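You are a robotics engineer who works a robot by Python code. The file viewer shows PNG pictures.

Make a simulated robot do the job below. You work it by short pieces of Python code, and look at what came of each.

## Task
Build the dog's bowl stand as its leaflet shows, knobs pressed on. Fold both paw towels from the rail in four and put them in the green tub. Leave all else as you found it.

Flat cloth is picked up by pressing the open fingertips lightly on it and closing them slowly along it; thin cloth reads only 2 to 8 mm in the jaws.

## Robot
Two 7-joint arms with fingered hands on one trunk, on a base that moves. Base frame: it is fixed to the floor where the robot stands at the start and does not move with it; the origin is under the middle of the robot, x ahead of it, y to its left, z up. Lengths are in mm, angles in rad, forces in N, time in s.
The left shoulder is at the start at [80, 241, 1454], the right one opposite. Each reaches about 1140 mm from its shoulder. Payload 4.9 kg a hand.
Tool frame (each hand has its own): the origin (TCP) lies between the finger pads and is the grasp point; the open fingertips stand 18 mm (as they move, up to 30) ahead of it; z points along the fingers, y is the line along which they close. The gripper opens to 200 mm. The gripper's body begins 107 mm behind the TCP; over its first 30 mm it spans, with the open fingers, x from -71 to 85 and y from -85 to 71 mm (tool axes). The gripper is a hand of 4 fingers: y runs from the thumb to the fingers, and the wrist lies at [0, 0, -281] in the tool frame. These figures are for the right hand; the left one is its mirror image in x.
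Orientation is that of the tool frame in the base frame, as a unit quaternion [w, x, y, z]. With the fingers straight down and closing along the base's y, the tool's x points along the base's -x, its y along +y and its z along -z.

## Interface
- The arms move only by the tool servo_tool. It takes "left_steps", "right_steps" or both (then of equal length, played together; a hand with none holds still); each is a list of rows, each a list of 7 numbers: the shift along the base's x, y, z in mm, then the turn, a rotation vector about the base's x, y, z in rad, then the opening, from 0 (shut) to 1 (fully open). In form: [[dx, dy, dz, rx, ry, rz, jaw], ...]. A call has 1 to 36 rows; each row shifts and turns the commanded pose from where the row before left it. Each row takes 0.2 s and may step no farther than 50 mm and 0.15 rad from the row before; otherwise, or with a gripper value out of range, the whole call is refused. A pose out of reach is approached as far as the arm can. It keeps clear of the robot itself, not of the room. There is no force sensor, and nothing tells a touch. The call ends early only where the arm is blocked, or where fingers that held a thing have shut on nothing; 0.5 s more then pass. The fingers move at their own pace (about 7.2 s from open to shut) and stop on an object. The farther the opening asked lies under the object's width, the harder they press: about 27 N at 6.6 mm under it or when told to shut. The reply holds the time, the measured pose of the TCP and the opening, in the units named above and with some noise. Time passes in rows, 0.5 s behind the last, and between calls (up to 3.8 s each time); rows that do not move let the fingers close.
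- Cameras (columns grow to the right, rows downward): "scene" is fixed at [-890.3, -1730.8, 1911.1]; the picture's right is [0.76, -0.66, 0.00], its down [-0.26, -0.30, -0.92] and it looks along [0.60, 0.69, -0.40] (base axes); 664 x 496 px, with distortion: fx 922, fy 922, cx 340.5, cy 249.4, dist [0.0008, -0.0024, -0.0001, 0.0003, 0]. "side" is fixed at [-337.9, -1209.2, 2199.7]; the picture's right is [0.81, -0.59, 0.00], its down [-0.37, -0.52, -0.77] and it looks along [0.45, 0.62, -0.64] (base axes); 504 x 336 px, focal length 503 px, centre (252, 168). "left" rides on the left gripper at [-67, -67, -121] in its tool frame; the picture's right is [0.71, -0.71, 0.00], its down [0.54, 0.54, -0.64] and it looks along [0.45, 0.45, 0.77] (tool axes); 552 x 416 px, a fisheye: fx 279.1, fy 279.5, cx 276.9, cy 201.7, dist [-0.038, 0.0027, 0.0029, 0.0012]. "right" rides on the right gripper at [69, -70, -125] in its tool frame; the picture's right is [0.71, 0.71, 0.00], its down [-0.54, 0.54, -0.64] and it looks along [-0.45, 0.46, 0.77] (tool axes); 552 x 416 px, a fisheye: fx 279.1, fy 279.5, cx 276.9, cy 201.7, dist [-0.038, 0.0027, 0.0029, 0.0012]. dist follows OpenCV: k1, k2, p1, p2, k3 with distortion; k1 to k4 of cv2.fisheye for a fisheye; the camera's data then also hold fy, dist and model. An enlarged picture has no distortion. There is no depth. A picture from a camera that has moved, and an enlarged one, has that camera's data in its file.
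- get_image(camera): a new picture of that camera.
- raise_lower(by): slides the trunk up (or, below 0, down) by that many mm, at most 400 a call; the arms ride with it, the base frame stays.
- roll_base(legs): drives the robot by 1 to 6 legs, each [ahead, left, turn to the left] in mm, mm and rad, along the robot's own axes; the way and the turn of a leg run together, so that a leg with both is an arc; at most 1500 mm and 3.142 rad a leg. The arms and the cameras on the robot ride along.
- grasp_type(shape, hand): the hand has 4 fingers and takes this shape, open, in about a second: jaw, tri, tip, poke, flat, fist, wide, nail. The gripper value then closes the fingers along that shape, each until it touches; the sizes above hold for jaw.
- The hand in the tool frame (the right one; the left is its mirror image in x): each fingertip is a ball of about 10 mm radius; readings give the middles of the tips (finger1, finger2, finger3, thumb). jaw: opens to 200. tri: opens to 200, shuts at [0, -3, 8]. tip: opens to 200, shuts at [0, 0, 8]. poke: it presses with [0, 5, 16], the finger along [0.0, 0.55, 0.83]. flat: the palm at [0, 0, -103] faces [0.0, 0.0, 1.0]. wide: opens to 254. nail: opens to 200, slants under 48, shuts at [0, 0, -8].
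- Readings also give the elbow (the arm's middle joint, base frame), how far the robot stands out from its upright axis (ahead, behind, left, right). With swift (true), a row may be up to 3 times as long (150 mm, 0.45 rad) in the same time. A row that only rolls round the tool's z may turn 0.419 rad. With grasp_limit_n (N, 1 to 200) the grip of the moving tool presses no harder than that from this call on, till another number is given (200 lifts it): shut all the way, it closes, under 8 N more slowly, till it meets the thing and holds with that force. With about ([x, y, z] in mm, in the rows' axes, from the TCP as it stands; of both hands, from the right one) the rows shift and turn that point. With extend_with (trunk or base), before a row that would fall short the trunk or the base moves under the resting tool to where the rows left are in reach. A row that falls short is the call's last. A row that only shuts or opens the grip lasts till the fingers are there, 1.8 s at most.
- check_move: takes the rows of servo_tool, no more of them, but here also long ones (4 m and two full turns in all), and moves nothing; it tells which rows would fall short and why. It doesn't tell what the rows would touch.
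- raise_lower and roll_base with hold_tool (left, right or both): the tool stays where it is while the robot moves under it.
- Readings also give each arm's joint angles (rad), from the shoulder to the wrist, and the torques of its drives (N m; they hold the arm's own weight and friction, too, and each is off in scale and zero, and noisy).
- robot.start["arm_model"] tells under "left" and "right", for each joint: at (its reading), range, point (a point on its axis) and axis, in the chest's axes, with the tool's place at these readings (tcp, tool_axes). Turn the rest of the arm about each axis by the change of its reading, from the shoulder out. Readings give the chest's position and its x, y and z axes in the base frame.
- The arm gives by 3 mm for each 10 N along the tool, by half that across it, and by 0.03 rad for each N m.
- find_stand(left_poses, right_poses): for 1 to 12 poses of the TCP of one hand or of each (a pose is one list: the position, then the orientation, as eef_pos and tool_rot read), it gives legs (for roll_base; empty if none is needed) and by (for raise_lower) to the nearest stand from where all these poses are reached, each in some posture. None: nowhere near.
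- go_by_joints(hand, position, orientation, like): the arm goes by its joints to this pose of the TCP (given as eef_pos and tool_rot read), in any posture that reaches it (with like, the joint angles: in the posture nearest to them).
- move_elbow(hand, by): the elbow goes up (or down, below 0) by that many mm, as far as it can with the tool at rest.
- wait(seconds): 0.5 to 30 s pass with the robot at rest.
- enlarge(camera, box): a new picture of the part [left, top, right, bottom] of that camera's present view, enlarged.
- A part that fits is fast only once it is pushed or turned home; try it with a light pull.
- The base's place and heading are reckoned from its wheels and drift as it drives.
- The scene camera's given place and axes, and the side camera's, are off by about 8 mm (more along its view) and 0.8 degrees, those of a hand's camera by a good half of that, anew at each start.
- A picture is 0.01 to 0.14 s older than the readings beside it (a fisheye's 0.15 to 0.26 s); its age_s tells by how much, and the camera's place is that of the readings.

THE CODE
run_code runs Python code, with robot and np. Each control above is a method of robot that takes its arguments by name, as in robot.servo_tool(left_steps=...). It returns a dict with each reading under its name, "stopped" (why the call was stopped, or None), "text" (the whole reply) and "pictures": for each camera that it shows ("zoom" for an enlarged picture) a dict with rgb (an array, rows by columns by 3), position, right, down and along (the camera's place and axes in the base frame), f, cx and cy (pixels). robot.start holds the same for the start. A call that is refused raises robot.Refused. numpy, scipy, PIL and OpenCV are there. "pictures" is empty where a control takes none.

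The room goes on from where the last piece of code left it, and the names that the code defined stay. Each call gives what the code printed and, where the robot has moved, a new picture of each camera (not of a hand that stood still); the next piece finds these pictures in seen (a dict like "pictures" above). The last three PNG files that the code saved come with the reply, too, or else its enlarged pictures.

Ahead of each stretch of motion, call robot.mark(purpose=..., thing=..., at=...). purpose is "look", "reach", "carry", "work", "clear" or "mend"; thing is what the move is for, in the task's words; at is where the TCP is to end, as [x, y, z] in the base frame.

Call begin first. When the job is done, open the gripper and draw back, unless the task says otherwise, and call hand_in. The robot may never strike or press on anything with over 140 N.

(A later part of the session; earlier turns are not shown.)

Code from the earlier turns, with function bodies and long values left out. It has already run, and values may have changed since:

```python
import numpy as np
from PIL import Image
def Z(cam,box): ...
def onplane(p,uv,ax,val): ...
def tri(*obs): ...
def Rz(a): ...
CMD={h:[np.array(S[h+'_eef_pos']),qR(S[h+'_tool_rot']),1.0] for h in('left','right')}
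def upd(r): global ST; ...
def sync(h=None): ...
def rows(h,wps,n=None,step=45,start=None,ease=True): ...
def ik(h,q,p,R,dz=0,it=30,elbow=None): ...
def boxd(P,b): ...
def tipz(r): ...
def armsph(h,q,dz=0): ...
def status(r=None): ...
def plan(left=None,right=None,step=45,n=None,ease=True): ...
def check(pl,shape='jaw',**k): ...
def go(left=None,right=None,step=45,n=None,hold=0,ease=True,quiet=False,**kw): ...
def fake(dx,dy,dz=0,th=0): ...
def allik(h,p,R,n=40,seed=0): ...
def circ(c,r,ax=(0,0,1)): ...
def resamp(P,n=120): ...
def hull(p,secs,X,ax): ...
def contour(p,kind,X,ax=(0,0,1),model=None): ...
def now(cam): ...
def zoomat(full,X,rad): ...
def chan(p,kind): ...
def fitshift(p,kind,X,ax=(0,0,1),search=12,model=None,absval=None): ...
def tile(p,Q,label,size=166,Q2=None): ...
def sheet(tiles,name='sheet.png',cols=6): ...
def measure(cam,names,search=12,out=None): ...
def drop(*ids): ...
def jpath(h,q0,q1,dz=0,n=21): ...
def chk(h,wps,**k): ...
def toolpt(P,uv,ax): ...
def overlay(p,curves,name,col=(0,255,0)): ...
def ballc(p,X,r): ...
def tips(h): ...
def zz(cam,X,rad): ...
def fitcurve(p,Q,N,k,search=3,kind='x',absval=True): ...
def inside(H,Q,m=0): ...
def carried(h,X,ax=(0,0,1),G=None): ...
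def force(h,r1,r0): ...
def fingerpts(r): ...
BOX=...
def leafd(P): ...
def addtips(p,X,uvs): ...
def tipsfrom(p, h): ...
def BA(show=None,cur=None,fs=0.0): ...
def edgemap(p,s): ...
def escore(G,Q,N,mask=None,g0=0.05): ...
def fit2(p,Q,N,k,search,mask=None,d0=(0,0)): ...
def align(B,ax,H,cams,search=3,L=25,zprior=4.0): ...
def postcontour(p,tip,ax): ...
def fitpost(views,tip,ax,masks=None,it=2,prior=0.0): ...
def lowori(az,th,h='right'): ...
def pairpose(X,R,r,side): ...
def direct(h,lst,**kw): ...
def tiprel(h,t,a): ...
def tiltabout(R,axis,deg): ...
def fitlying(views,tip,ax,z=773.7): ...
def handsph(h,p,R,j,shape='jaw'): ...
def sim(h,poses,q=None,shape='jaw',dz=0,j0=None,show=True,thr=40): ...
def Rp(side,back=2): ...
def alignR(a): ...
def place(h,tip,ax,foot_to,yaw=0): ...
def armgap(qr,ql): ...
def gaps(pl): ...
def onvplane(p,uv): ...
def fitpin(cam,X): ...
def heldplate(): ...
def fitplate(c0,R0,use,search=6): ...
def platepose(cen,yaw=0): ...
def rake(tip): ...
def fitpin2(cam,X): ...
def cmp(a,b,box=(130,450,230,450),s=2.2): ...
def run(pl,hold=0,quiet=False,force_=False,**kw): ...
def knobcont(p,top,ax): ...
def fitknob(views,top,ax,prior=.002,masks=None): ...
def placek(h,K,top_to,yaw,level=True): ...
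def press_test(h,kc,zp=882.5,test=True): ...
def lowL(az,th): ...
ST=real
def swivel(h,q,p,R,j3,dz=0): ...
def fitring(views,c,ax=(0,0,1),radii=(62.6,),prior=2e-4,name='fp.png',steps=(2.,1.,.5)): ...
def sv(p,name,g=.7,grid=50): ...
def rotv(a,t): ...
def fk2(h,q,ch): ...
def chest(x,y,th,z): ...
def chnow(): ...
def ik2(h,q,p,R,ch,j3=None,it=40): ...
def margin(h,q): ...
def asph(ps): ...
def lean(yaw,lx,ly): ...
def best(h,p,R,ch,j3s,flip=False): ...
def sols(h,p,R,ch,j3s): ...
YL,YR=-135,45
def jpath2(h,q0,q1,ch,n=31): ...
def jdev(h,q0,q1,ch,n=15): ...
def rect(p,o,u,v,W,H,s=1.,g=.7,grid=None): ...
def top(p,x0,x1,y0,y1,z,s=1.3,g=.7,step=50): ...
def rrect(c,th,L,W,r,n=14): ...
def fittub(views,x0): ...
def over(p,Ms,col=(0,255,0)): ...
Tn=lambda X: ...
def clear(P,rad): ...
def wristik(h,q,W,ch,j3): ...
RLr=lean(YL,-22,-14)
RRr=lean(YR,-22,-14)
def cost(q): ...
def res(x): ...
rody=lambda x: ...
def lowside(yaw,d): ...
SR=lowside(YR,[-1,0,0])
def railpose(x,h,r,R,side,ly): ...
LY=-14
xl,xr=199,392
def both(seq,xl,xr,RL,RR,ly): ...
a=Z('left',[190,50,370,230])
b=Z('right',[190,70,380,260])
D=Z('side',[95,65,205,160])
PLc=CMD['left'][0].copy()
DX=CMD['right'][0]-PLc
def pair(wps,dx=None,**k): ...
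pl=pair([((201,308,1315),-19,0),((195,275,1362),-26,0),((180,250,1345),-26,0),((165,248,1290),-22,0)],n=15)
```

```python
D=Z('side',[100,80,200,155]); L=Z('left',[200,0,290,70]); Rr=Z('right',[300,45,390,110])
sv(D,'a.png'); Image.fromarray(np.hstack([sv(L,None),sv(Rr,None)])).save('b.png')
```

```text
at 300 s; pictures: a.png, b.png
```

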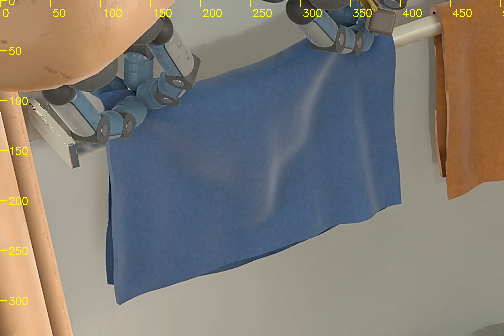

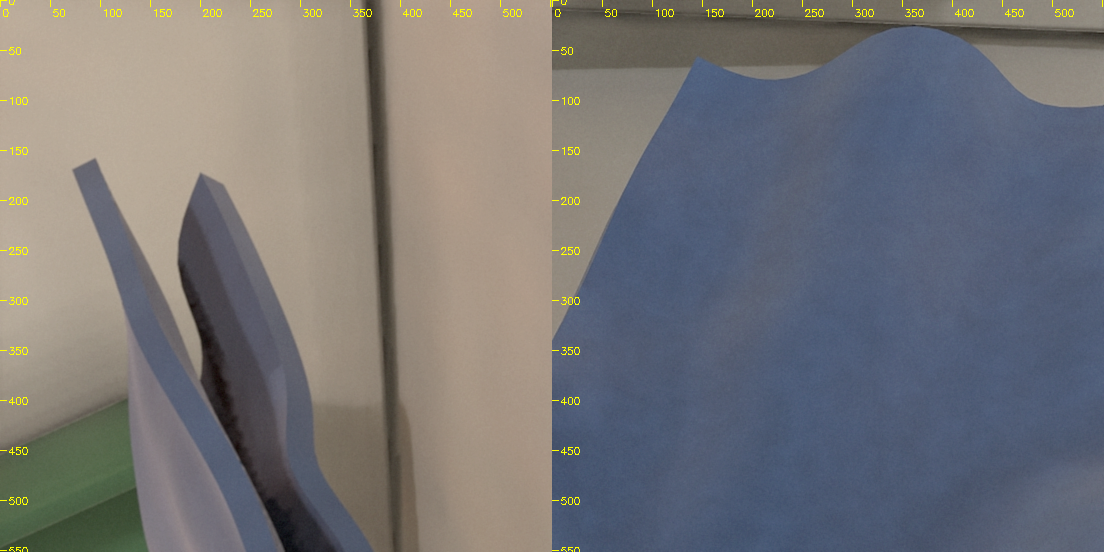

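```python
print('fb near',tri((L,(83,164)),(D,(118,304))),'bb near',tri((L,(212,178)),(D,(108,283))),'fb far',tri((Rr,(144,57)),(D,(401,204))))
S0=dict(ST); C0={h:[v[0].copy(),v[1].copy(),v[2]] for h,v in CMD.items()}
ST=fake(0,0,-190); sync()
XL=120
LAY=[((135,262,1040),-16,0),((XL,272,975),-14,0),((XL,262,945),-14,0),((XL,215,898),-17,0),((XL,160,850),-21,0),((XL,115,812),-24,0),((XL,82,792),-25,0)]
pl=pair(LAY,n=24)
for h in pl: sim(h,pl[h][1],j0=.05)
gaps(pl)
ST=S0; CMD.update(C0)
```

```text
fb near (array([ 118.498,  245.752, 1106.654]), [0.8, 0.8]) bb near (array([ 119.991,  264.875, 1115.493]), [0.7, 0.7]) fb far (array([ 376.617,  239.812, 1101.946]), [1.1, 1.1])
left 24 rows; ikerr 0.0003 q [-0.74 -0.38 -0.11  1.81 -0.56 -1.14 -0.55] elbow [-387.   39. 1129.] 
  hand {'table': (9, 23), 'blue': (24, 5)} arm {}
right 24 rows; ikerr 0.0003 q [ 0.75  0.89 -2.36  1.69  0.01 -1.04  0.22] elbow [ 373. -334. 1256.] 
  hand {'table': (9, 23), 'top': (22, 23), 'blue': (4, 7), 'tub': (31, 21)} arm {}
arm gap [59, 59, 59, 59, 59, 59, 59, 59, 59, 59, 59, 59, 59, 59, 58, 58, 58, 58, 58, 58, 58, 58, 58, 58]
at 300 s; pictures: none, as the robot has not moved
```

```python
BOX.pop('blue',None)
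robot.mark(purpose='carry',thing='blue paw towel, laid doubled on the table',at=[123,72,792])
upd(robot.raise_lower(by=-190)); sync(); DX=np.array([194,-1.6,0])
XL=123
LAY=[((135,258,1040),-16,0),((XL-2,274,978),-14,0),((XL-2,264,947),-14,0),((XL,214,898),-17,0),((XL,158,850),-20,0),((XL,110,812),-22,0),((XL,72,792),-22,0)]
pl=pair(LAY,n=25); check(pl,j0=.05)
run(pl,hold=1)
sv(Z('side',[100,150,240,255]),'b.png')
```

```text
left 25 rows; ikerr 0.0003 q [-0.74 -0.38 -0.1   1.82 -0.5  -1.14 -0.57] elbow [-386.   39. 1129.] 
  hand {'table': (10, 24)} arm {}
right 25 rows; ikerr 0.0003 q [ 0.74  0.91 -2.36  1.69  0.07 -1.07  0.18] elbow [ 378. -331. 1263.] 
  hand {'table': (10, 24), 'post2': (33, 24), 'top': (15, 24), 'tub': (28, 21)} arm {}
every row is in reach
left fingertips at the last pose, as now bent (base frame): [[118.0, 66.0, 780.0], [133.0, 65.0, 787.0], [132.0, 80.0, 793.0], [115.0, 87.0, 786.0]]
right fingertips at the last pose, as now bent (base frame): [[314.0, 66.0, 775.0], [313.0, 87.0, 783.0], [326.0, 82.0, 787.0], [326.0, 69.0, 783.0]]
t 309.1 stopped: None
left [123.3, 72.5, 791.2] err [ 0.3  0.5 -0.8] [ 0.001 -0.002 -0.002] w 19.8 elbow [-384.0, 34.0, 1129.0] q [-0.72 -0.38 -0.11  1.81 -0.5  -1.12 -0.58]
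right [317.1, 70.8, 791.7] err [ 0.1  0.4 -0.3] [0.    0.001 0.002] w 0.0 elbow [404.0, -286.0, 1295.0] q [ 0.6   1.01 -2.42  1.69  0.11 -1.05  0.37]
chest [-164.6, -202.6, 1559.8] base [-167.4, -203.5, 0.677]
at 309 s; pictures: scene, right, left, side, b.png
```

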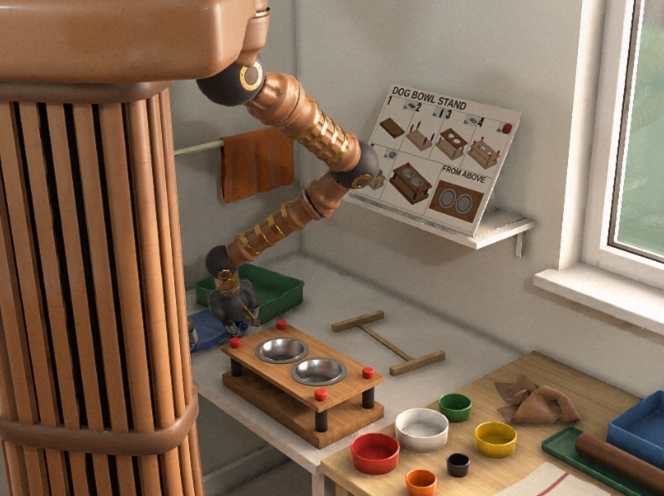

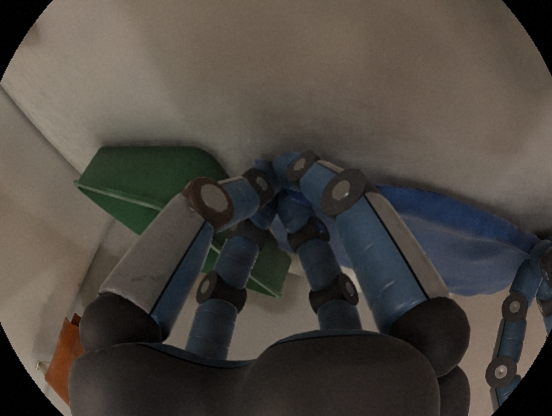

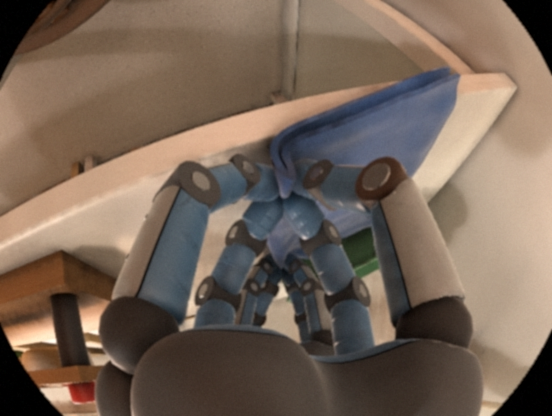

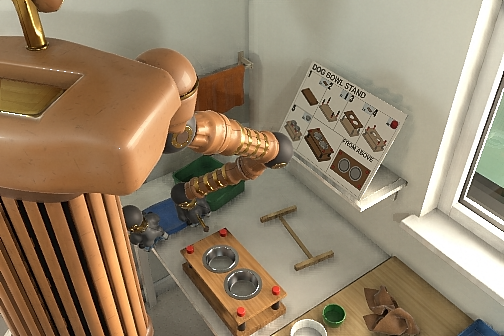

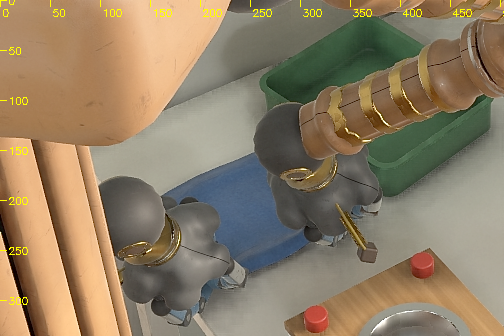

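```python
L=Z('left',[225,95,365,225]); L2=Z('left',[380,40,490,130]); Image.fromarray(np.hstack([sv(L,None),sv(L2,None)])).save('a.png')
FD=now('side'); Image.fromarray(top(zoomat(FD,[220,160,765],170),50,400,0,320,766,1.8)).save('b.png')
print(tips('left').round(1))
```

```text
[[118.   64.2 780.6]
 [132.8  64.6 787. ]
 [131.1  80.6 793.1]
 [115.5  87.1 786.2]]
at 309 s; pictures: a.png, b.png
```

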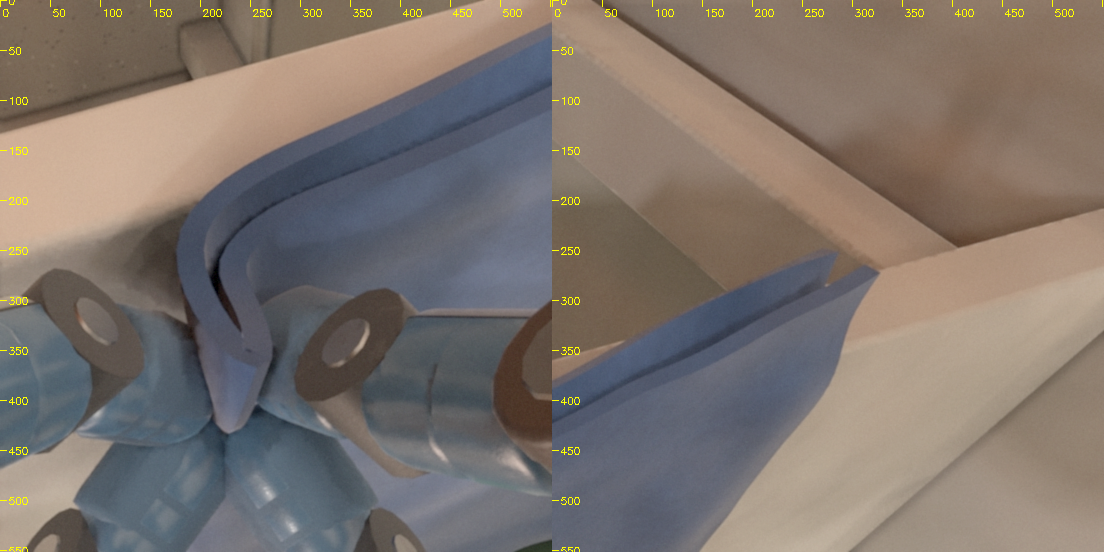

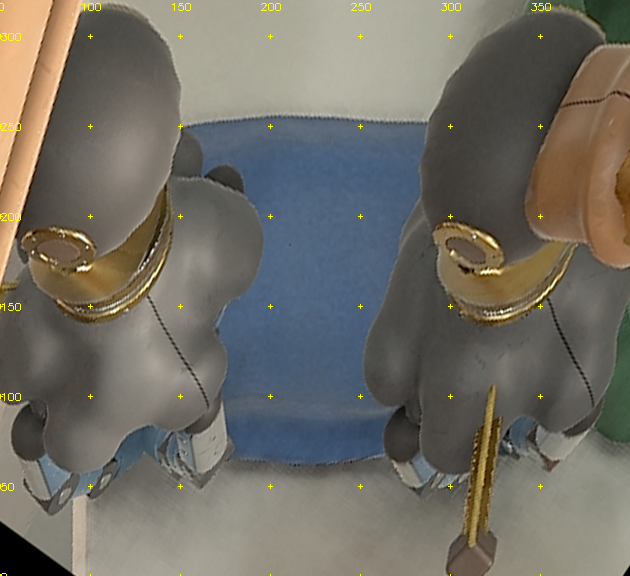

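```python
robot.mark(purpose='clear',thing='blue paw towel',at=[XL,56,830])
a=pair([((XL,67,793),-21,.12),((XL,60,798),-18,.2),((XL,54,812),-14,.24),((XL+2,54,835),-12,.3)],n=5,ease=False)
check(a,j0=.05); run(a,quiet=True)
RLm=lean(YL,0,10); RRm=lean(YR,0,-12)
robot.mark(purpose='reach',thing='blue paw towel, middles of its long edges',at=[215,235,850])
pl=plan(left=[((138,150,862),lean(YL,-12,0),.42),((205,228,852),RLm,.42)],right=[((292,48,862),lean(YR,-14,-12),.42),((222,52,852),RRm,.42)],n=9)
check(pl); gaps(pl)
```

```text
left 5 rows; ikerr 0.0 q [-0.7  -0.4  -0.06  1.97 -0.26 -1.21 -0.7 ] elbow [-395.   35. 1131.] 
  hand {'table': (7, 0)} arm {}
right 5 rows; ikerr 0.0 q [ 0.51  1.14 -2.4   1.79  0.39 -1.16  0.29] elbow [ 426. -247. 1349.] 
  hand {'table': (7, 0), 'post2': (28, 1), 'top': (12, 0), 'tub': (28, 1)} arm {}
every row is in reach
left fingertips at the last pose, as now bent (base frame): [[121.0, 45.0, 825.0], [135.0, 47.0, 832.0], [134.0, 63.0, 835.0], [117.0, 68.0, 827.0]]
right fingertips at the last pose, as now bent (base frame): [[316.0, 45.0, 819.0], [315.0, 67.0, 824.0], [328.0, 63.0, 828.0], [328.0, 49.0, 826.0]]
left 9 rows; ikerr 0.0001 q [-0.52  0.16  0.38  1.54  0.09 -1.77 -1.3 ] elbow [-155.   66. 1125.] 
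  hand {} arm {'rod': (38, 8)}
right 9 rows; ikerr 0.0001 q [ 0.58  1.17 -2.36  1.88  0.66 -0.9   0.1 ] elbow [ 438. -272. 1361.] 
  hand {'tub': (37, 0)} arm {}
every row is in reach
left fingertips at the last pose, as now bent (base frame): [[177.0, 200.0, 848.0], [233.0, 200.0, 848.0], [234.0, 255.0, 838.0], [177.0, 255.0, 838.0]]
right fingertips at the last pose, as now bent (base frame): [[194.0, 27.0, 837.0], [194.0, 81.0, 849.0], [249.0, 82.0, 849.0], [250.0, 27.0, 837.0]]
arm gap [57, 58, 41, 18, 8, 27, 62, 64, 66]
at 311 s; pictures: scene, right, left, side
```

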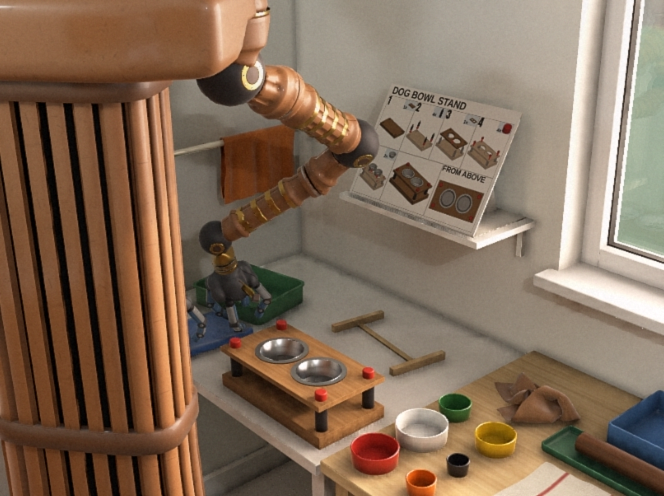

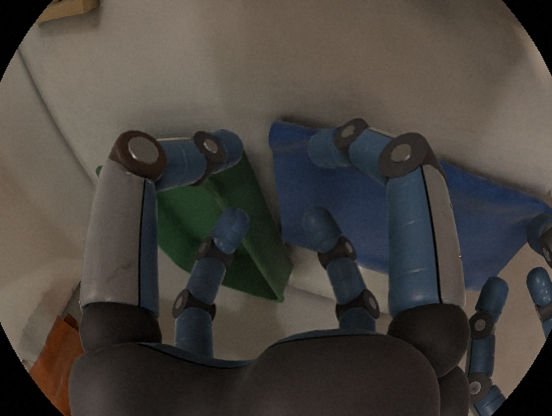

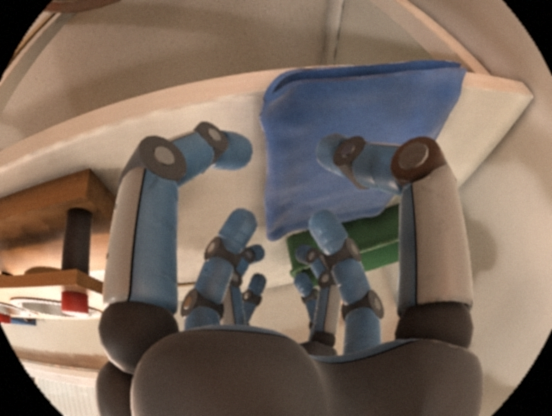

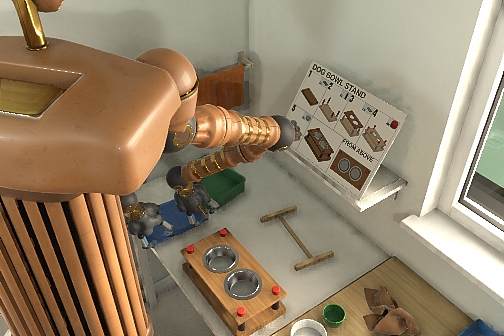

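```python
def tops(cams,x0=50,x1=380,y0=10,y1=300,z=768,s=1.5,name='a.png',g=.7):
    ims=[]
    for c in cams:
        f=now(c); p=zoomat(f,[(x0+x1)/2,(y0+y1)/2,z],max(x1-x0,y1-y0)*.55) if c in('side','scene') else f
        ims.append(top(p,x0,x1,y0,y1,z,s,g))
    Image.fromarray(np.hstack(ims)).save(name)
tops(['left','right','side'],s=1.35)
pl=plan(left=[((128,150,858),lean(YL,-14,-2),.36),((160,215,860),lean(YL,-6,7),.42),((205,232,852),RLm,.42)],right=[((312,48,855),lean(YR,-17,-12),.36),((282,46,860),lean(YR,-9,-12),.42),((222,50,852),RRm,.42)],n=10)
check(pl); gaps(pl)
```

```text
left 10 rows; ikerr 0.0001 q [-0.54  0.16  0.41  1.53  0.09 -1.77 -1.31] elbow [-153.   65. 1125.] 
  hand {'rod': (39, 9)} arm {'rod': (35, 9)}
right 10 rows; ikerr 0.0001 q [ 0.58  1.17 -2.36  1.89  0.66 -0.9   0.1 ] elbow [ 438. -274. 1361.] 
  hand {'tub': (35, 0)} arm {}
every row is in reach
left fingertips at the last pose, as now bent (base frame): [[177.0, 204.0, 848.0], [233.0, 204.0, 848.0], [234.0, 259.0, 839.0], [177.0, 260.0, 838.0]]
right fingertips at the last pose, as now bent (base frame): [[194.0, 25.0, 837.0], [194.0, 79.0, 849.0], [249.0, 80.0, 849.0], [250.0, 25.0, 837.0]]
arm gap [60, 67, 58, 42, 31, 32, 50, 75, 74, 72]
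at 311 s; pictures: scene, side, a.png
```

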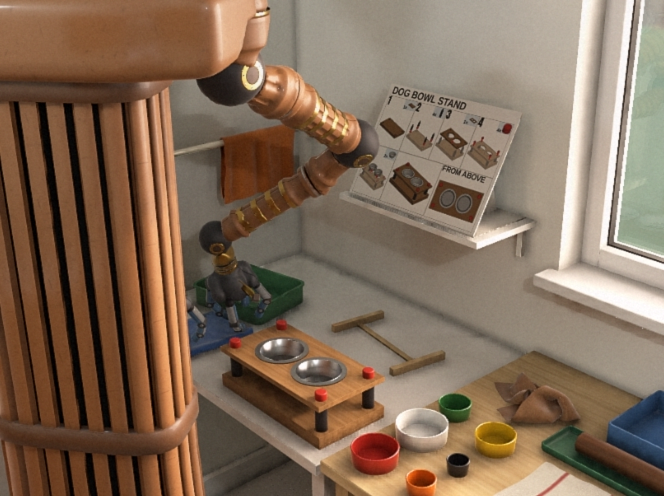

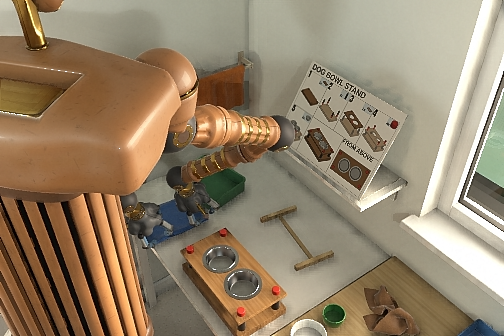

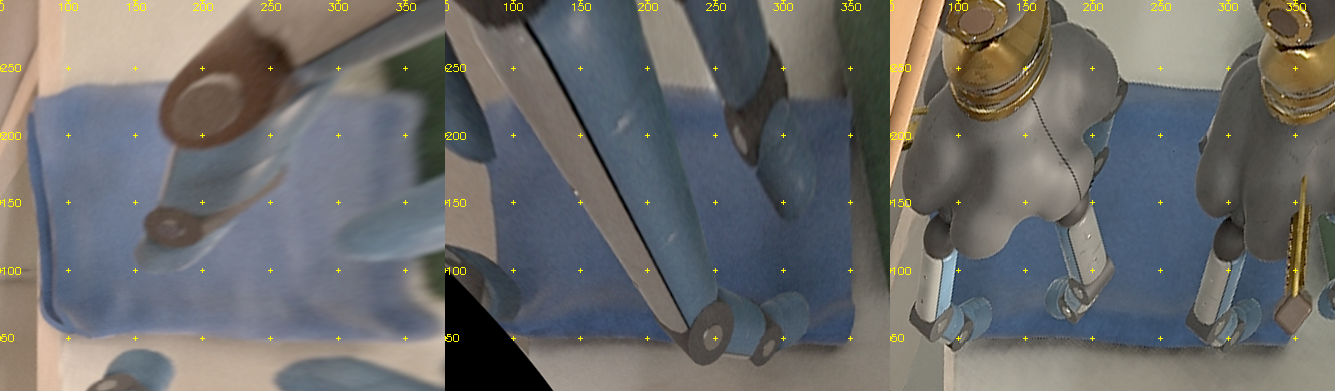

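```python
pl=plan(left=[((128,150,858),lean(YL,-14,-2),.36),((160,208,852),lean(YL,-6,7),.42),((214,214,826),RLm,.42)],right=[((312,48,855),lean(YR,-17,-12),.36),((284,46,852),lean(YR,-9,-12),.42),((217,70,828),RRm,.42)],n=11)
check(pl); gaps(pl); run(pl,hold=1)
tops(['left','right','side'],s=1.35)
L=Z('left',[250,90,450,260]); Rr=Z('right',[170,60,390,230]); Image.fromarray(np.hstack([sv(L,None),sv(Rr,None)])).save('b.png')
```

```text
left 11 rows; ikerr 0.0 q [-0.55  0.16  0.39  1.47  0.09 -1.71 -1.28] elbow [-152.   63. 1125.] 
  hand {} arm {'rod': (61, 8)}
right 11 rows; ikerr 0.0002 q [ 0.52  1.14 -2.35  1.8   0.67 -0.87  0.1 ] elbow [ 426. -251. 1347.] 
  hand {'tub': (35, 0)} arm {}
every row is in reach
left fingertips at the last pose, as now bent (base frame): [[186.0, 186.0, 822.0], [242.0, 186.0, 822.0], [243.0, 241.0, 813.0], [186.0, 242.0, 812.0]]
right fingertips at the last pose, as now bent (base frame): [[189.0, 45.0, 813.0], [189.0, 100.0, 825.0], [244.0, 100.0, 825.0], [245.0, 45.0, 813.0]]
arm gap [61, 66, 60, 44, 34, 28, 36, 48, 49, 36, 32]
t 314.0 stopped: None
left [215.3, 214.6, 825.0] err [ 1.3  0.6 -1. ] [ 0.002 -0.002 -0.001] w 83.4 elbow [-153.0, 63.0, 1125.0] q [-0.53  0.16  0.36  1.48  0.1  -1.7  -1.28]
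right [217.1, 70.8, 827.5] err [ 0.1  0.8 -0.5] [ 0.006  0.003 -0.001] w 83.4 elbow [425.0, -264.0, 1334.0] q [ 0.55  1.1  -2.34  1.8   0.65 -0.89  0.07]
chest [-163.1, -201.9, 1560.8] base [-167.4, -203.5, 0.677]
at 314 s; pictures: scene, right, left, side, a.png, b.png
```

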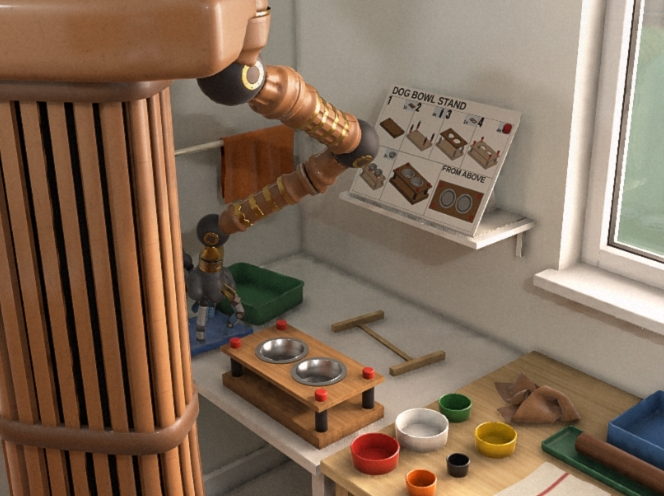

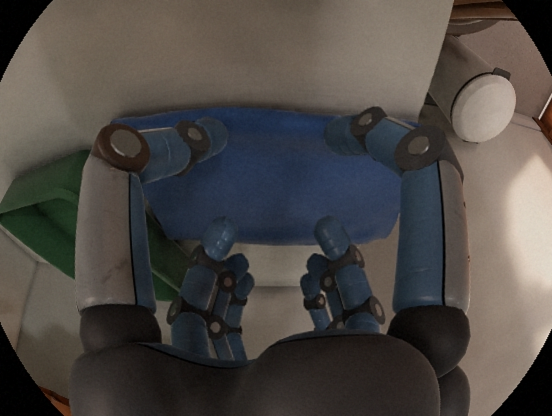

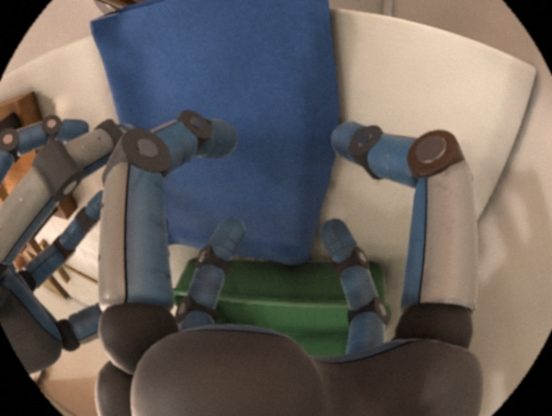

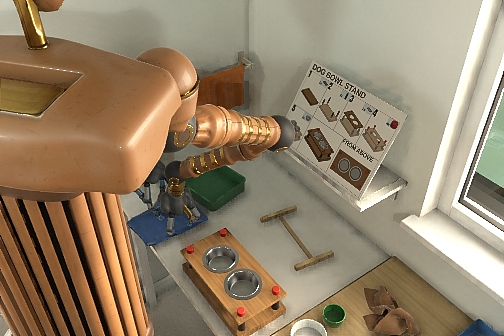

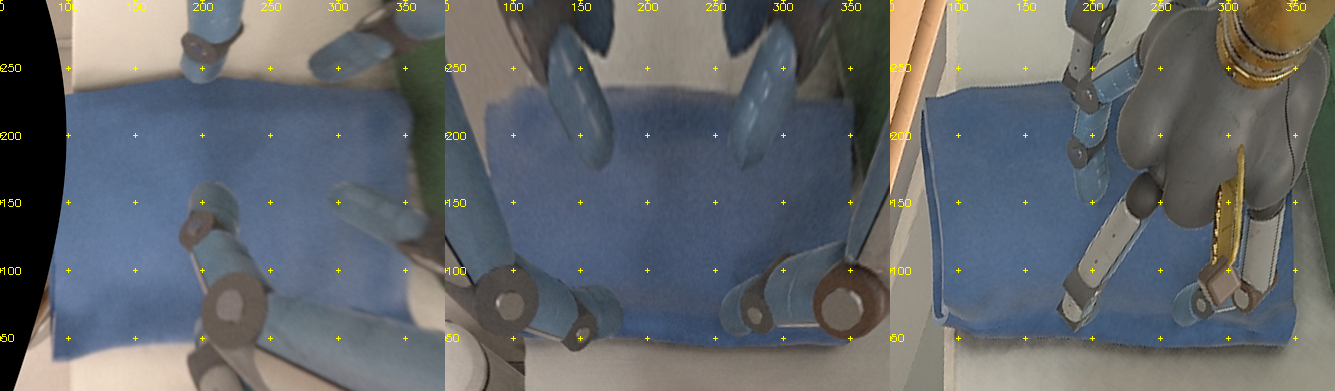

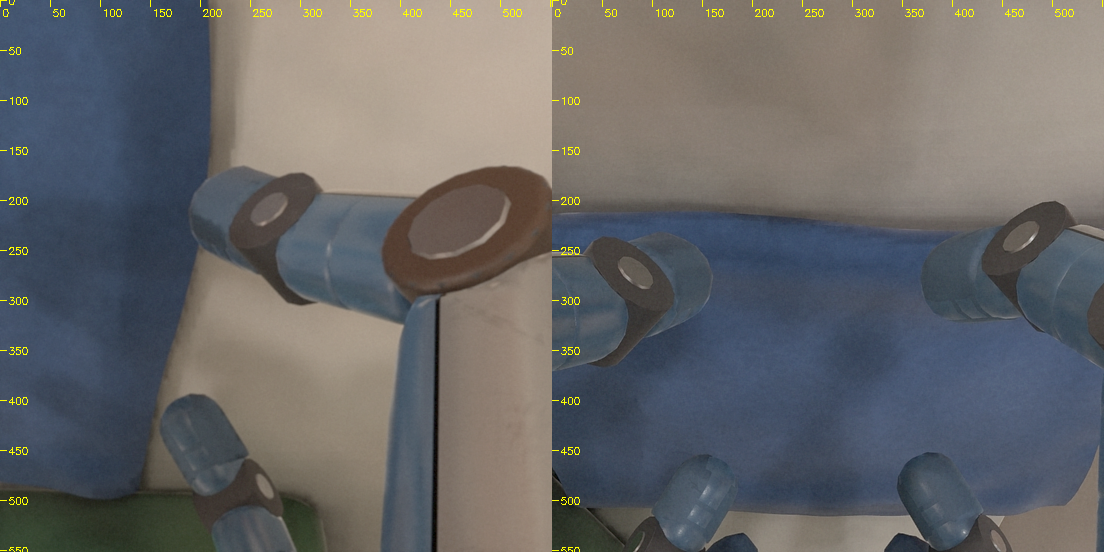

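```python
D=Z('side',[120,200,184,250]); S_=Z('scene',[180,305,270,365]); L=Z('left',[270,0,380,130]); L2=Z('left',[240,190,370,290]); Rr=Z('right',[340,190,430,260])
sv(D,'a.png',.6); sv(S_,'b.png',.6); Image.fromarray(np.hstack([sv(L,None,.5),sv(L2,None,.5),sv(Rr,None,.5)])).save('c.png')
```

```text
at 314 s; pictures: a.png, b.png, c.png
```

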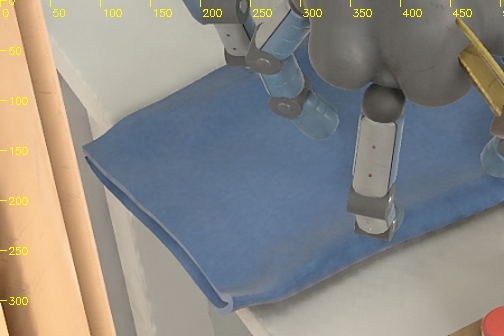

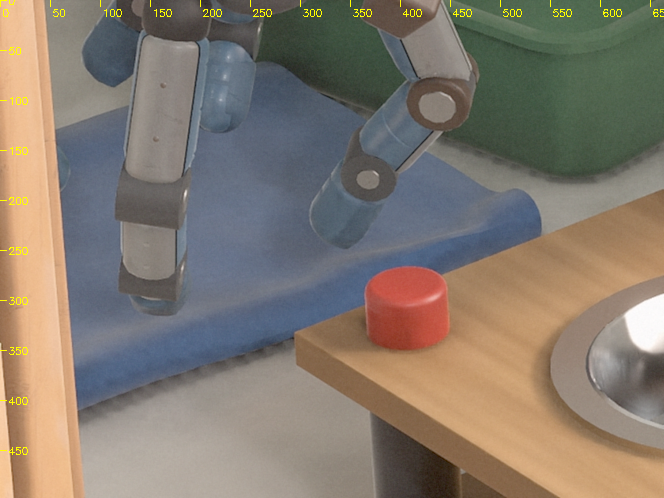

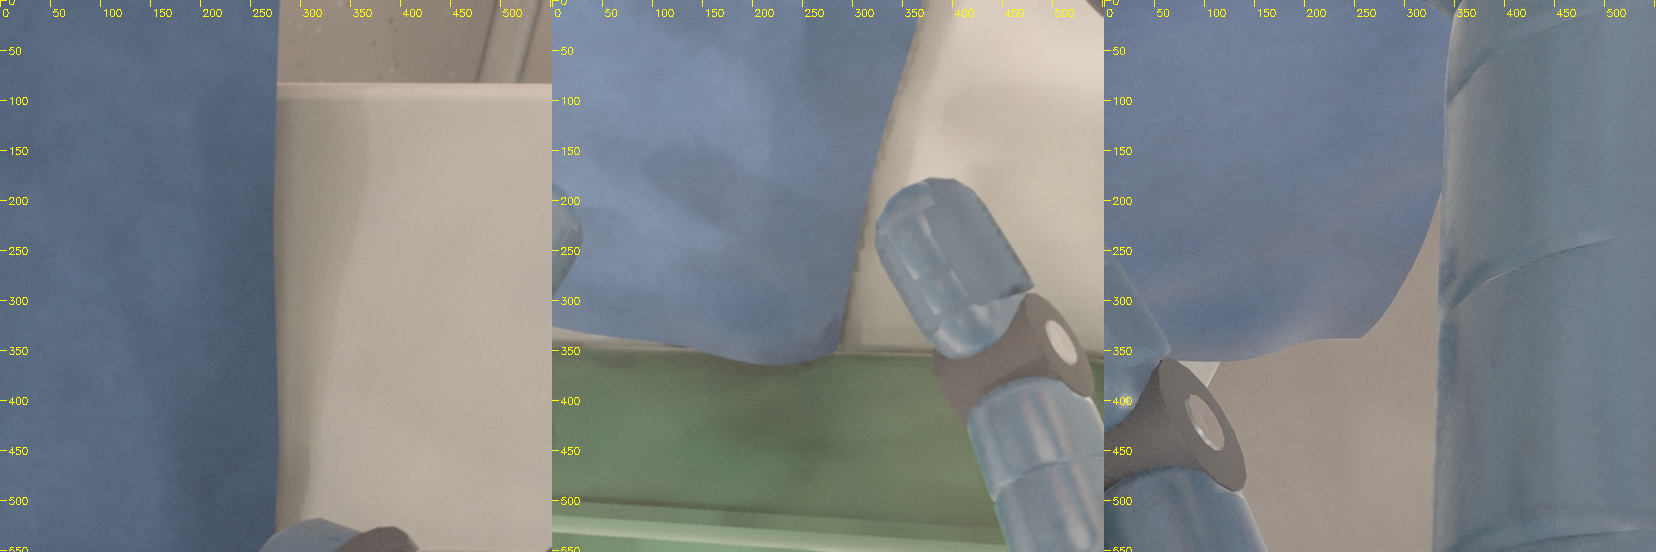

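```python
print('near top corner',tri((D,(83,147)),(Rr,(256,338))),'far top',tri((L2,(287,351)),(S_,(265,62))))
SLm=lowside(YL,[0,1,0]); SRm=lowside(YR,[0,-1,0]); print(SLm,SRm)
def mR(x,y,z,r): return pairpose([x,y,z],RRm,r,SRm)
def mL(x,y,z,r): return pairpose([x,y,z],RLm,r,SLm)
robot.mark(purpose='reach',thing='blue paw towel, top layer by the fold',at=mR(218,76,773,52).tolist())
r0=dict(ST)
pl=direct('right',[(mR(218,50,804,52),RRm,.42),(mR(218,68,791,52),RRm,.42),(mR(218,75,781,52),RRm,.42),(mR(218,76,776,52),RRm,.42),(mR(218,76,773.5,52),RRm,.42)])
pl.update(direct('left',[((215,214+d,826),RLm,.42) for d in(6,14,20,22,22)]))
gaps(pl); run(pl,hold=1)
print(force('right',ST,r0).round(1),ST['right_fingertips'],tips('right').round(1))
Rr=Z('right',[170,60,390,230]); sv(Rr,'b.png',.55)
```

```text
near top corner (array([ 77.373, 229.769, 765.403]), [0.5, 0.5]) far top (array([354.402, 235.074, 761.95 ]), [1.2, 1.2])
[ 0.707 -0.707] [ 0.707 -0.707]
arm gap [24, 17, 19, 21, 22]
t 315.3 stopped: None
left [215.3, 236.8, 824.6] err [ 0.3  0.8 -1.4] [ 0.    -0.003 -0.001] w 83.4 elbow [-143.0, 69.0, 1127.0] q [-0.5   0.18  0.37  1.44  0.08 -1.7  -1.32]
right [217.5, 110.2, 790.5] err [-0.5 -0.1  1.5] [-0.001  0.004  0.004] w 84.0 elbow [403.0, -224.0, 1316.0] q [ 0.44  1.05 -2.3   1.62  0.71 -0.83  0.02]
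chest [-163.8, -201.8, 1560.0] base [-167.4, -203.5, 0.677]
[-0.6 -2.8  8. ] [[51.2, -0.7, 8.3], [-0.4, 50.7, 8.2], [-52.3, -0.5, 8.8], [-0.4, -51.9, 7.7]] [[181.9  75.9 774.9]
 [181.8 147.1 790.1]
 [254.7 148.  789.3]
 [254.5  76.3 775.3]]
at 315 s; pictures: scene, right, left, side, b.png
```

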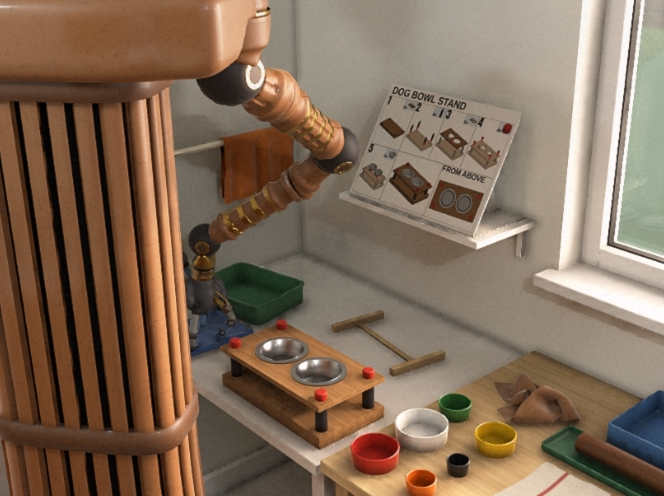

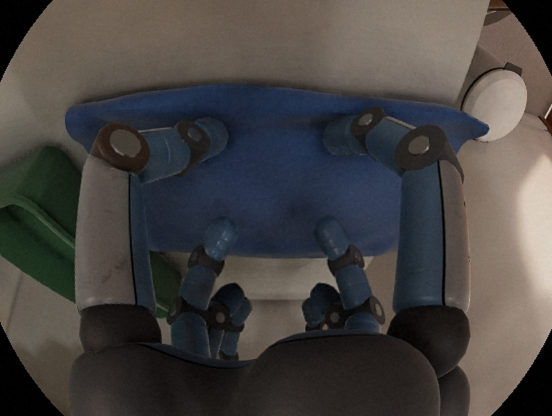

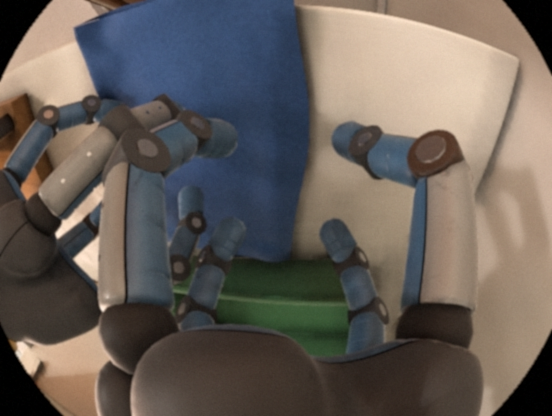

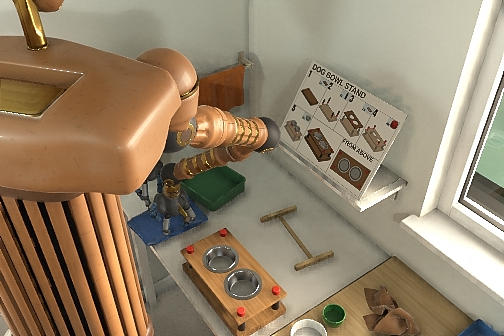

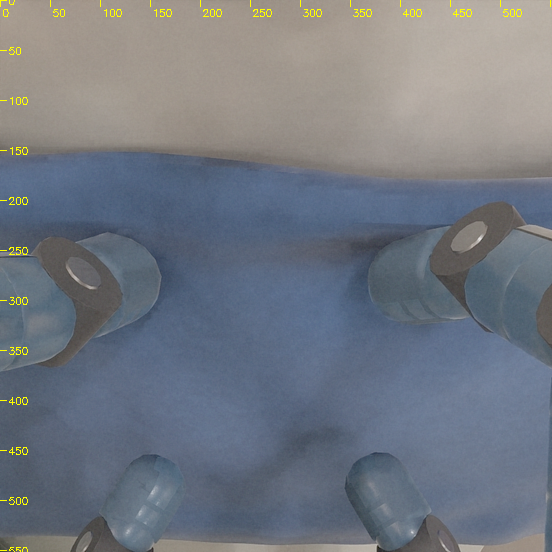

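```python
robot.mark(purpose='work',thing='square the hem of the blue towel',at=mR(218,56,774,52).tolist())
A0=now('left')
pl=direct('right',[(mR(218,y,774.2,52),RRm,.42) for y in(73,68,63,58,56)])
run(pl,hold=1)
print(force('right',ST,r0).round(1),tips('right').round(1))
tops(['left','right','side'],s=1.35,z=765)
L=Z('left',[230,0,350,140]); D=Z('side',[120,200,184,250]); Image.fromarray(np.hstack([sv(L,None,.5),np.pad(sv(D,None,.6),((0,552-336),(0,0),(0,0)))])).save('b.png')
```

```text
t 317.0 stopped: None
left [215.4, 237.0, 824.6] err [ 0.4  1.  -1.4] [ 0.    -0.003 -0.001] w 83.4 elbow [-143.0, 69.0, 1127.0] q [-0.5   0.18  0.37  1.44  0.08 -1.7  -1.32]
right [217.3, 92.2, 791.1] err [-0.7  1.9  1.4] [0.003 0.005 0.002] w 83.1 elbow [408.0, -241.0, 1315.0] q [ 0.48  1.06 -2.32  1.66  0.67 -0.84  0.04]
chest [-163.6, -201.3, 1559.9] base [-167.4, -203.5, 0.677]
[0.2 2.4 7.1] [[181.6  58.  775.4]
 [181.7 129.2 790.9]
 [254.6 129.9 790. ]
 [253.7  57.8 775.3]]
at 317 s; pictures: scene, right, side, a.png, b.png
```

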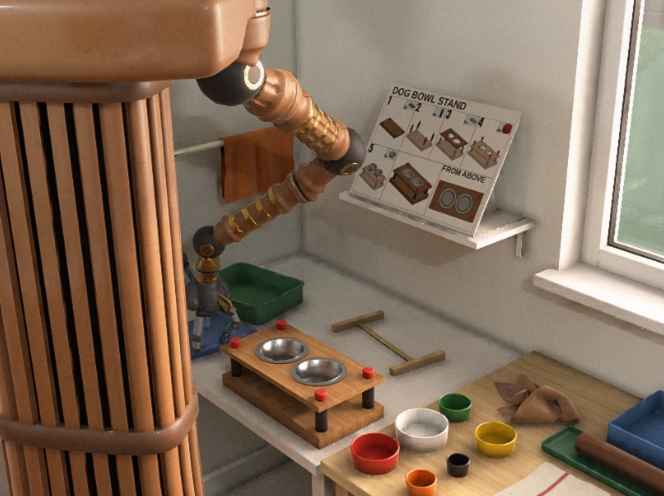

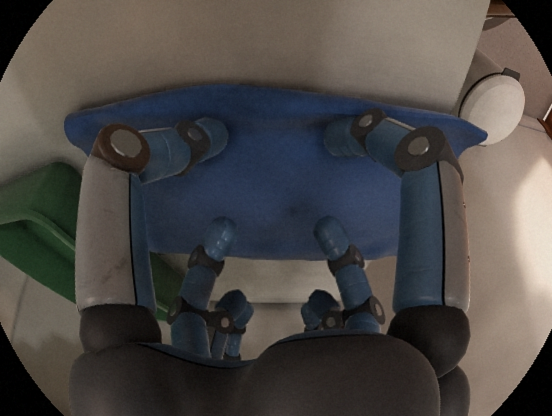

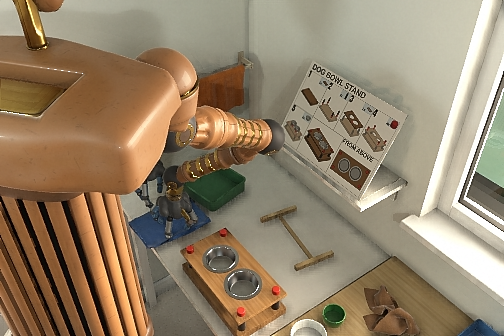

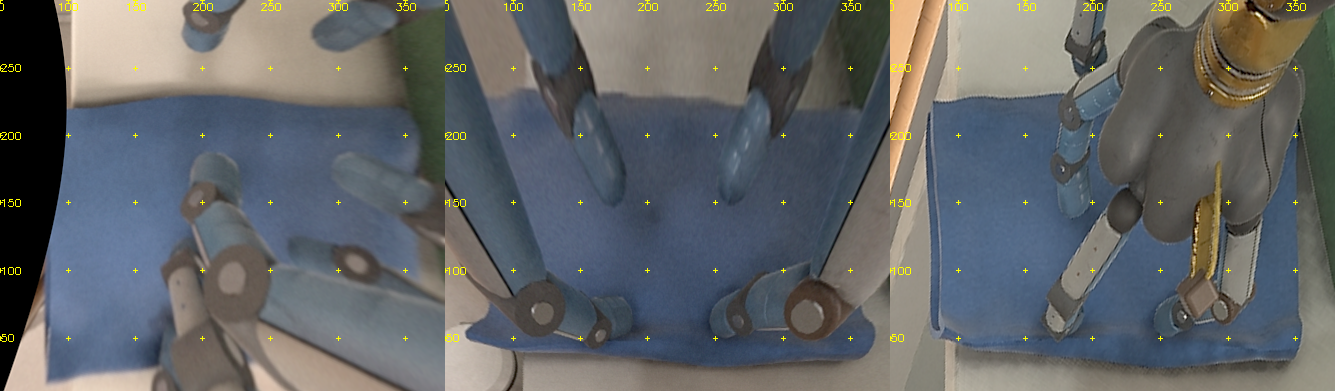

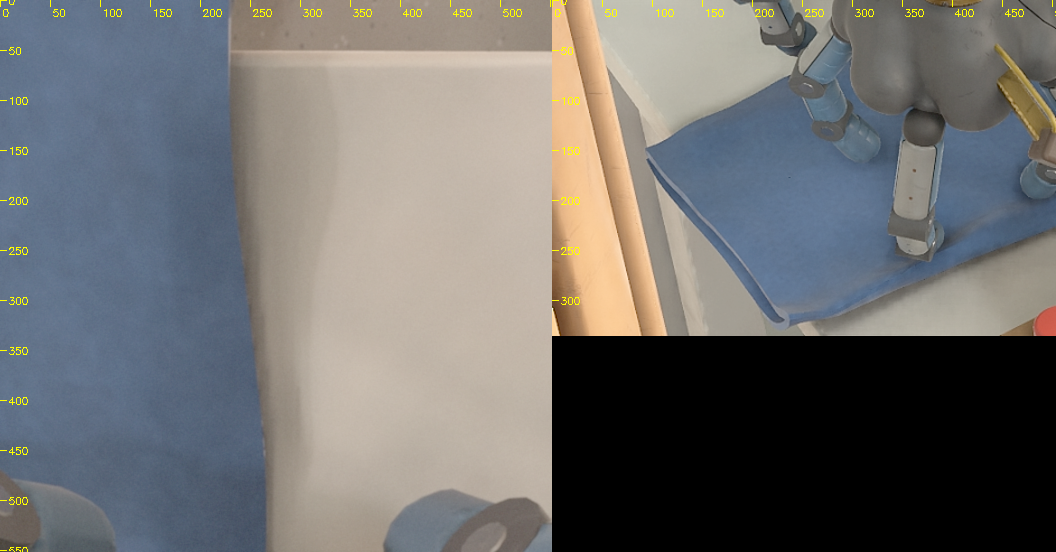

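```python
robot.mark(purpose='reach',thing='blue paw towel, middle of its fold',at=[218,62,785])
seq=[]
rs=[49,45.5,42,38.5,35,31.5,28,24.5,22,20,19]; js=[.39,.355,.32,.285,.25,.215,.18,.145,.10,.05,0]
for i,(r_,j) in enumerate(zip(rs,js)):
    R=lean(YR,0,-12-6*min(1,i/8)); seq.append((pairpose([218,56.5,774.2],R,r_,SRm),R,j))
pl=direct('right',seq); gaps(pl); run(pl,hold=1)
print(force('right',ST,r0).round(1),ST['right_fingertips'],tips('right').round(1))
tops(['left','side'],s=1.5,z=765)
Rr=Z('right',[170,60,390,230]); sv(Rr,'b.png',.55)
```

```text
arm gap [44, 47, 50, 53, 57, 60, 63, 66, 69, 70, 71]
t 320.1 stopped: None
left [215.7, 236.7, 824.7] err [ 0.7  0.7 -1.3] [ 0.002 -0.002 -0.001] w 83.4 elbow [-143.0, 69.0, 1127.0] q [-0.5   0.18  0.37  1.44  0.08 -1.7  -1.32]
right [218.3, 67.4, 786.1] err [0.3 0.6 0.1] [0.005 0.002 0.001] w 37.8 elbow [408.0, -296.0, 1299.0] q [ 0.63  1.02 -2.39  1.73  0.46 -0.78  0.1 ]
chest [-163.1, -201.9, 1559.9] base [-167.4, -203.5, 0.677]
[ 2.8 -0.   3.5] [[18.8, 0.7, 3.8], [0.0, 17.8, 2.9], [-18.9, -0.2, 3.0], [0.6, -23.0, 4.5]] [[204.5  56.4 778.5]
 [205.7  80.3 787.3]
 [231.8  80.9 787.4]
 [234.1  53.  776.6]]
at 320 s; pictures: scene, right, side, a.png, b.png
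```

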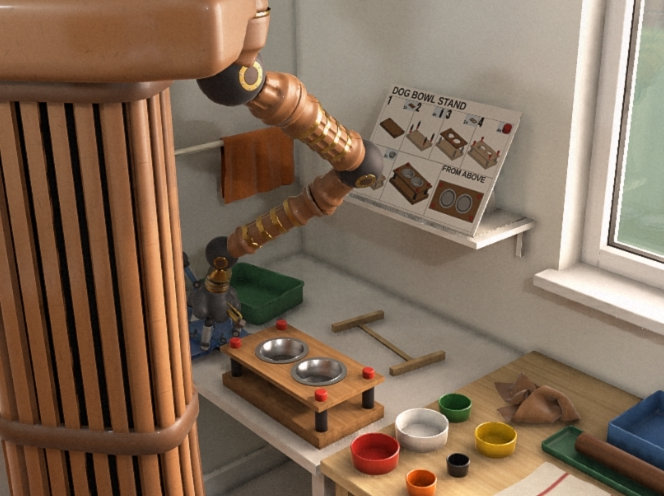

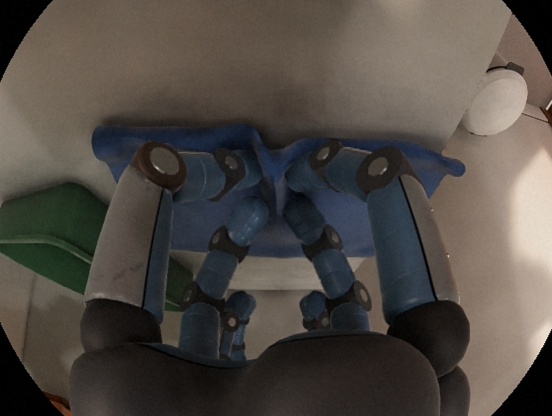

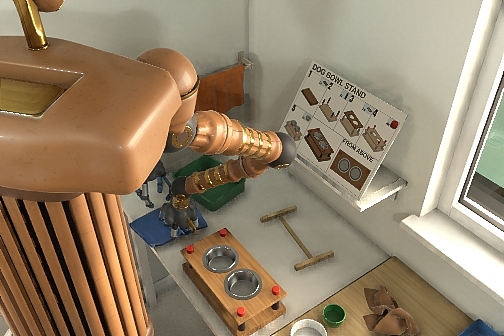

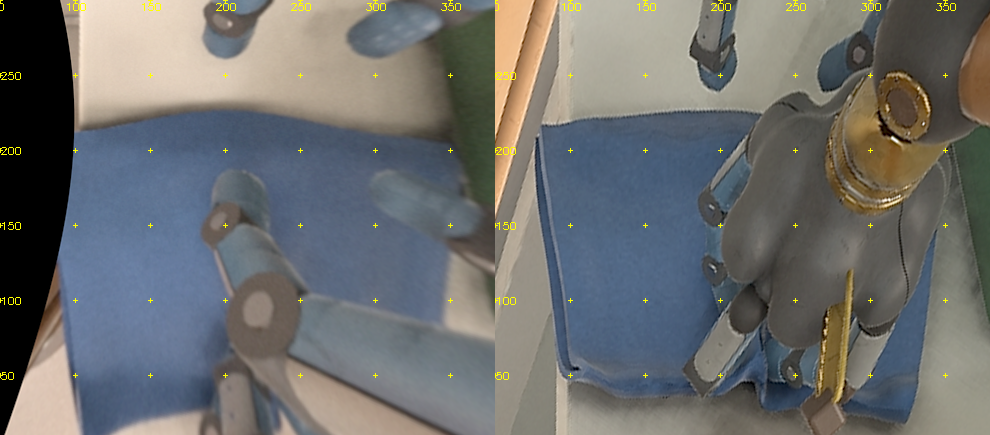

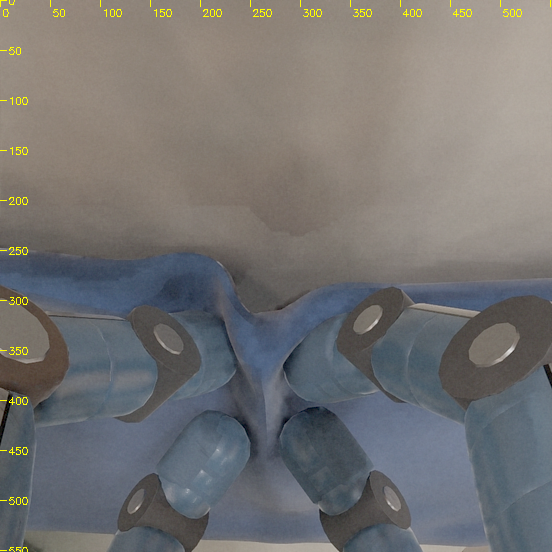

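```python
RLm=lean(YL,0,18)
robot.mark(purpose='reach',thing='blue paw towel, middle of its hem',at=mL(216,198,774,49).tolist())
r0=dict(ST)
pl=plan(left=[(pairpose([216,222,792],lean(YL,0,15),49,SLm),lean(YL,0,15),.39),(mL(216,199,781,49),RLm,.39)],n=4,ease=False)
rw,ps=pl['left']; pl=direct('left',[(p,R,j) for p,R,j in ps]+[(mL(216,198,777,49),RLm,.39),(mL(216,198,774.6,49),RLm,.39)])
gaps(pl); check(pl); run(pl,hold=1)
print(force('left',ST,r0).round(1),ST['left_fingertips'],tips('left').round(1))
L=Z('left',[190,70,420,280]); sv(L,'b.png',.55)
```

```text
arm gap [53, 37, 21, 5, 4, 4]
left 6 rows; ikerr 0.0001 q [-0.55  0.16  0.37  1.37  0.22 -1.67 -1.27] elbow [-150.   63. 1125.] 
  hand {'table': (4, 5)} arm {'rod': (65, 0)}
every row is in reach
left fingertips at the last pose, as now bent (base frame): [[181.0, 132.0, 795.0], [253.0, 131.0, 796.0], [253.0, 201.0, 773.0], [180.0, 201.0, 773.0]]
t 322.0 stopped: None
left [217.4, 168.9, 793.5] err [1.4 1.4 0.6] [ 0.007  0.001 -0.   ] w 78.7 elbow [-149.0, 62.0, 1125.0] q [-0.54  0.16  0.36  1.37  0.22 -1.66 -1.26]
right [218.2, 67.4, 785.9] err [ 0.2  0.6 -0.1] [0.005 0.002 0.001] w 29.4 elbow [408.0, -296.0, 1299.0] q [ 0.63  1.02 -2.39  1.73  0.47 -0.78  0.1 ]
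chest [-163.4, -202.3, 1559.9] base [-167.4, -203.5, 0.677]
[1.4 1.4 2.3] [[-49.4, -0.1, 8.4], [0.5, 48.2, 8.2], [48.2, -0.2, 8.7], [-0.1, -48.7, 8.2]] [[182.4 133.1 796.1]
 [251.8 134.3 795.8]
 [251.3 198.9 774.8]
 [182.9 199.2 775.3]]
at 322 s; pictures: scene, right, left, side, b.png
```

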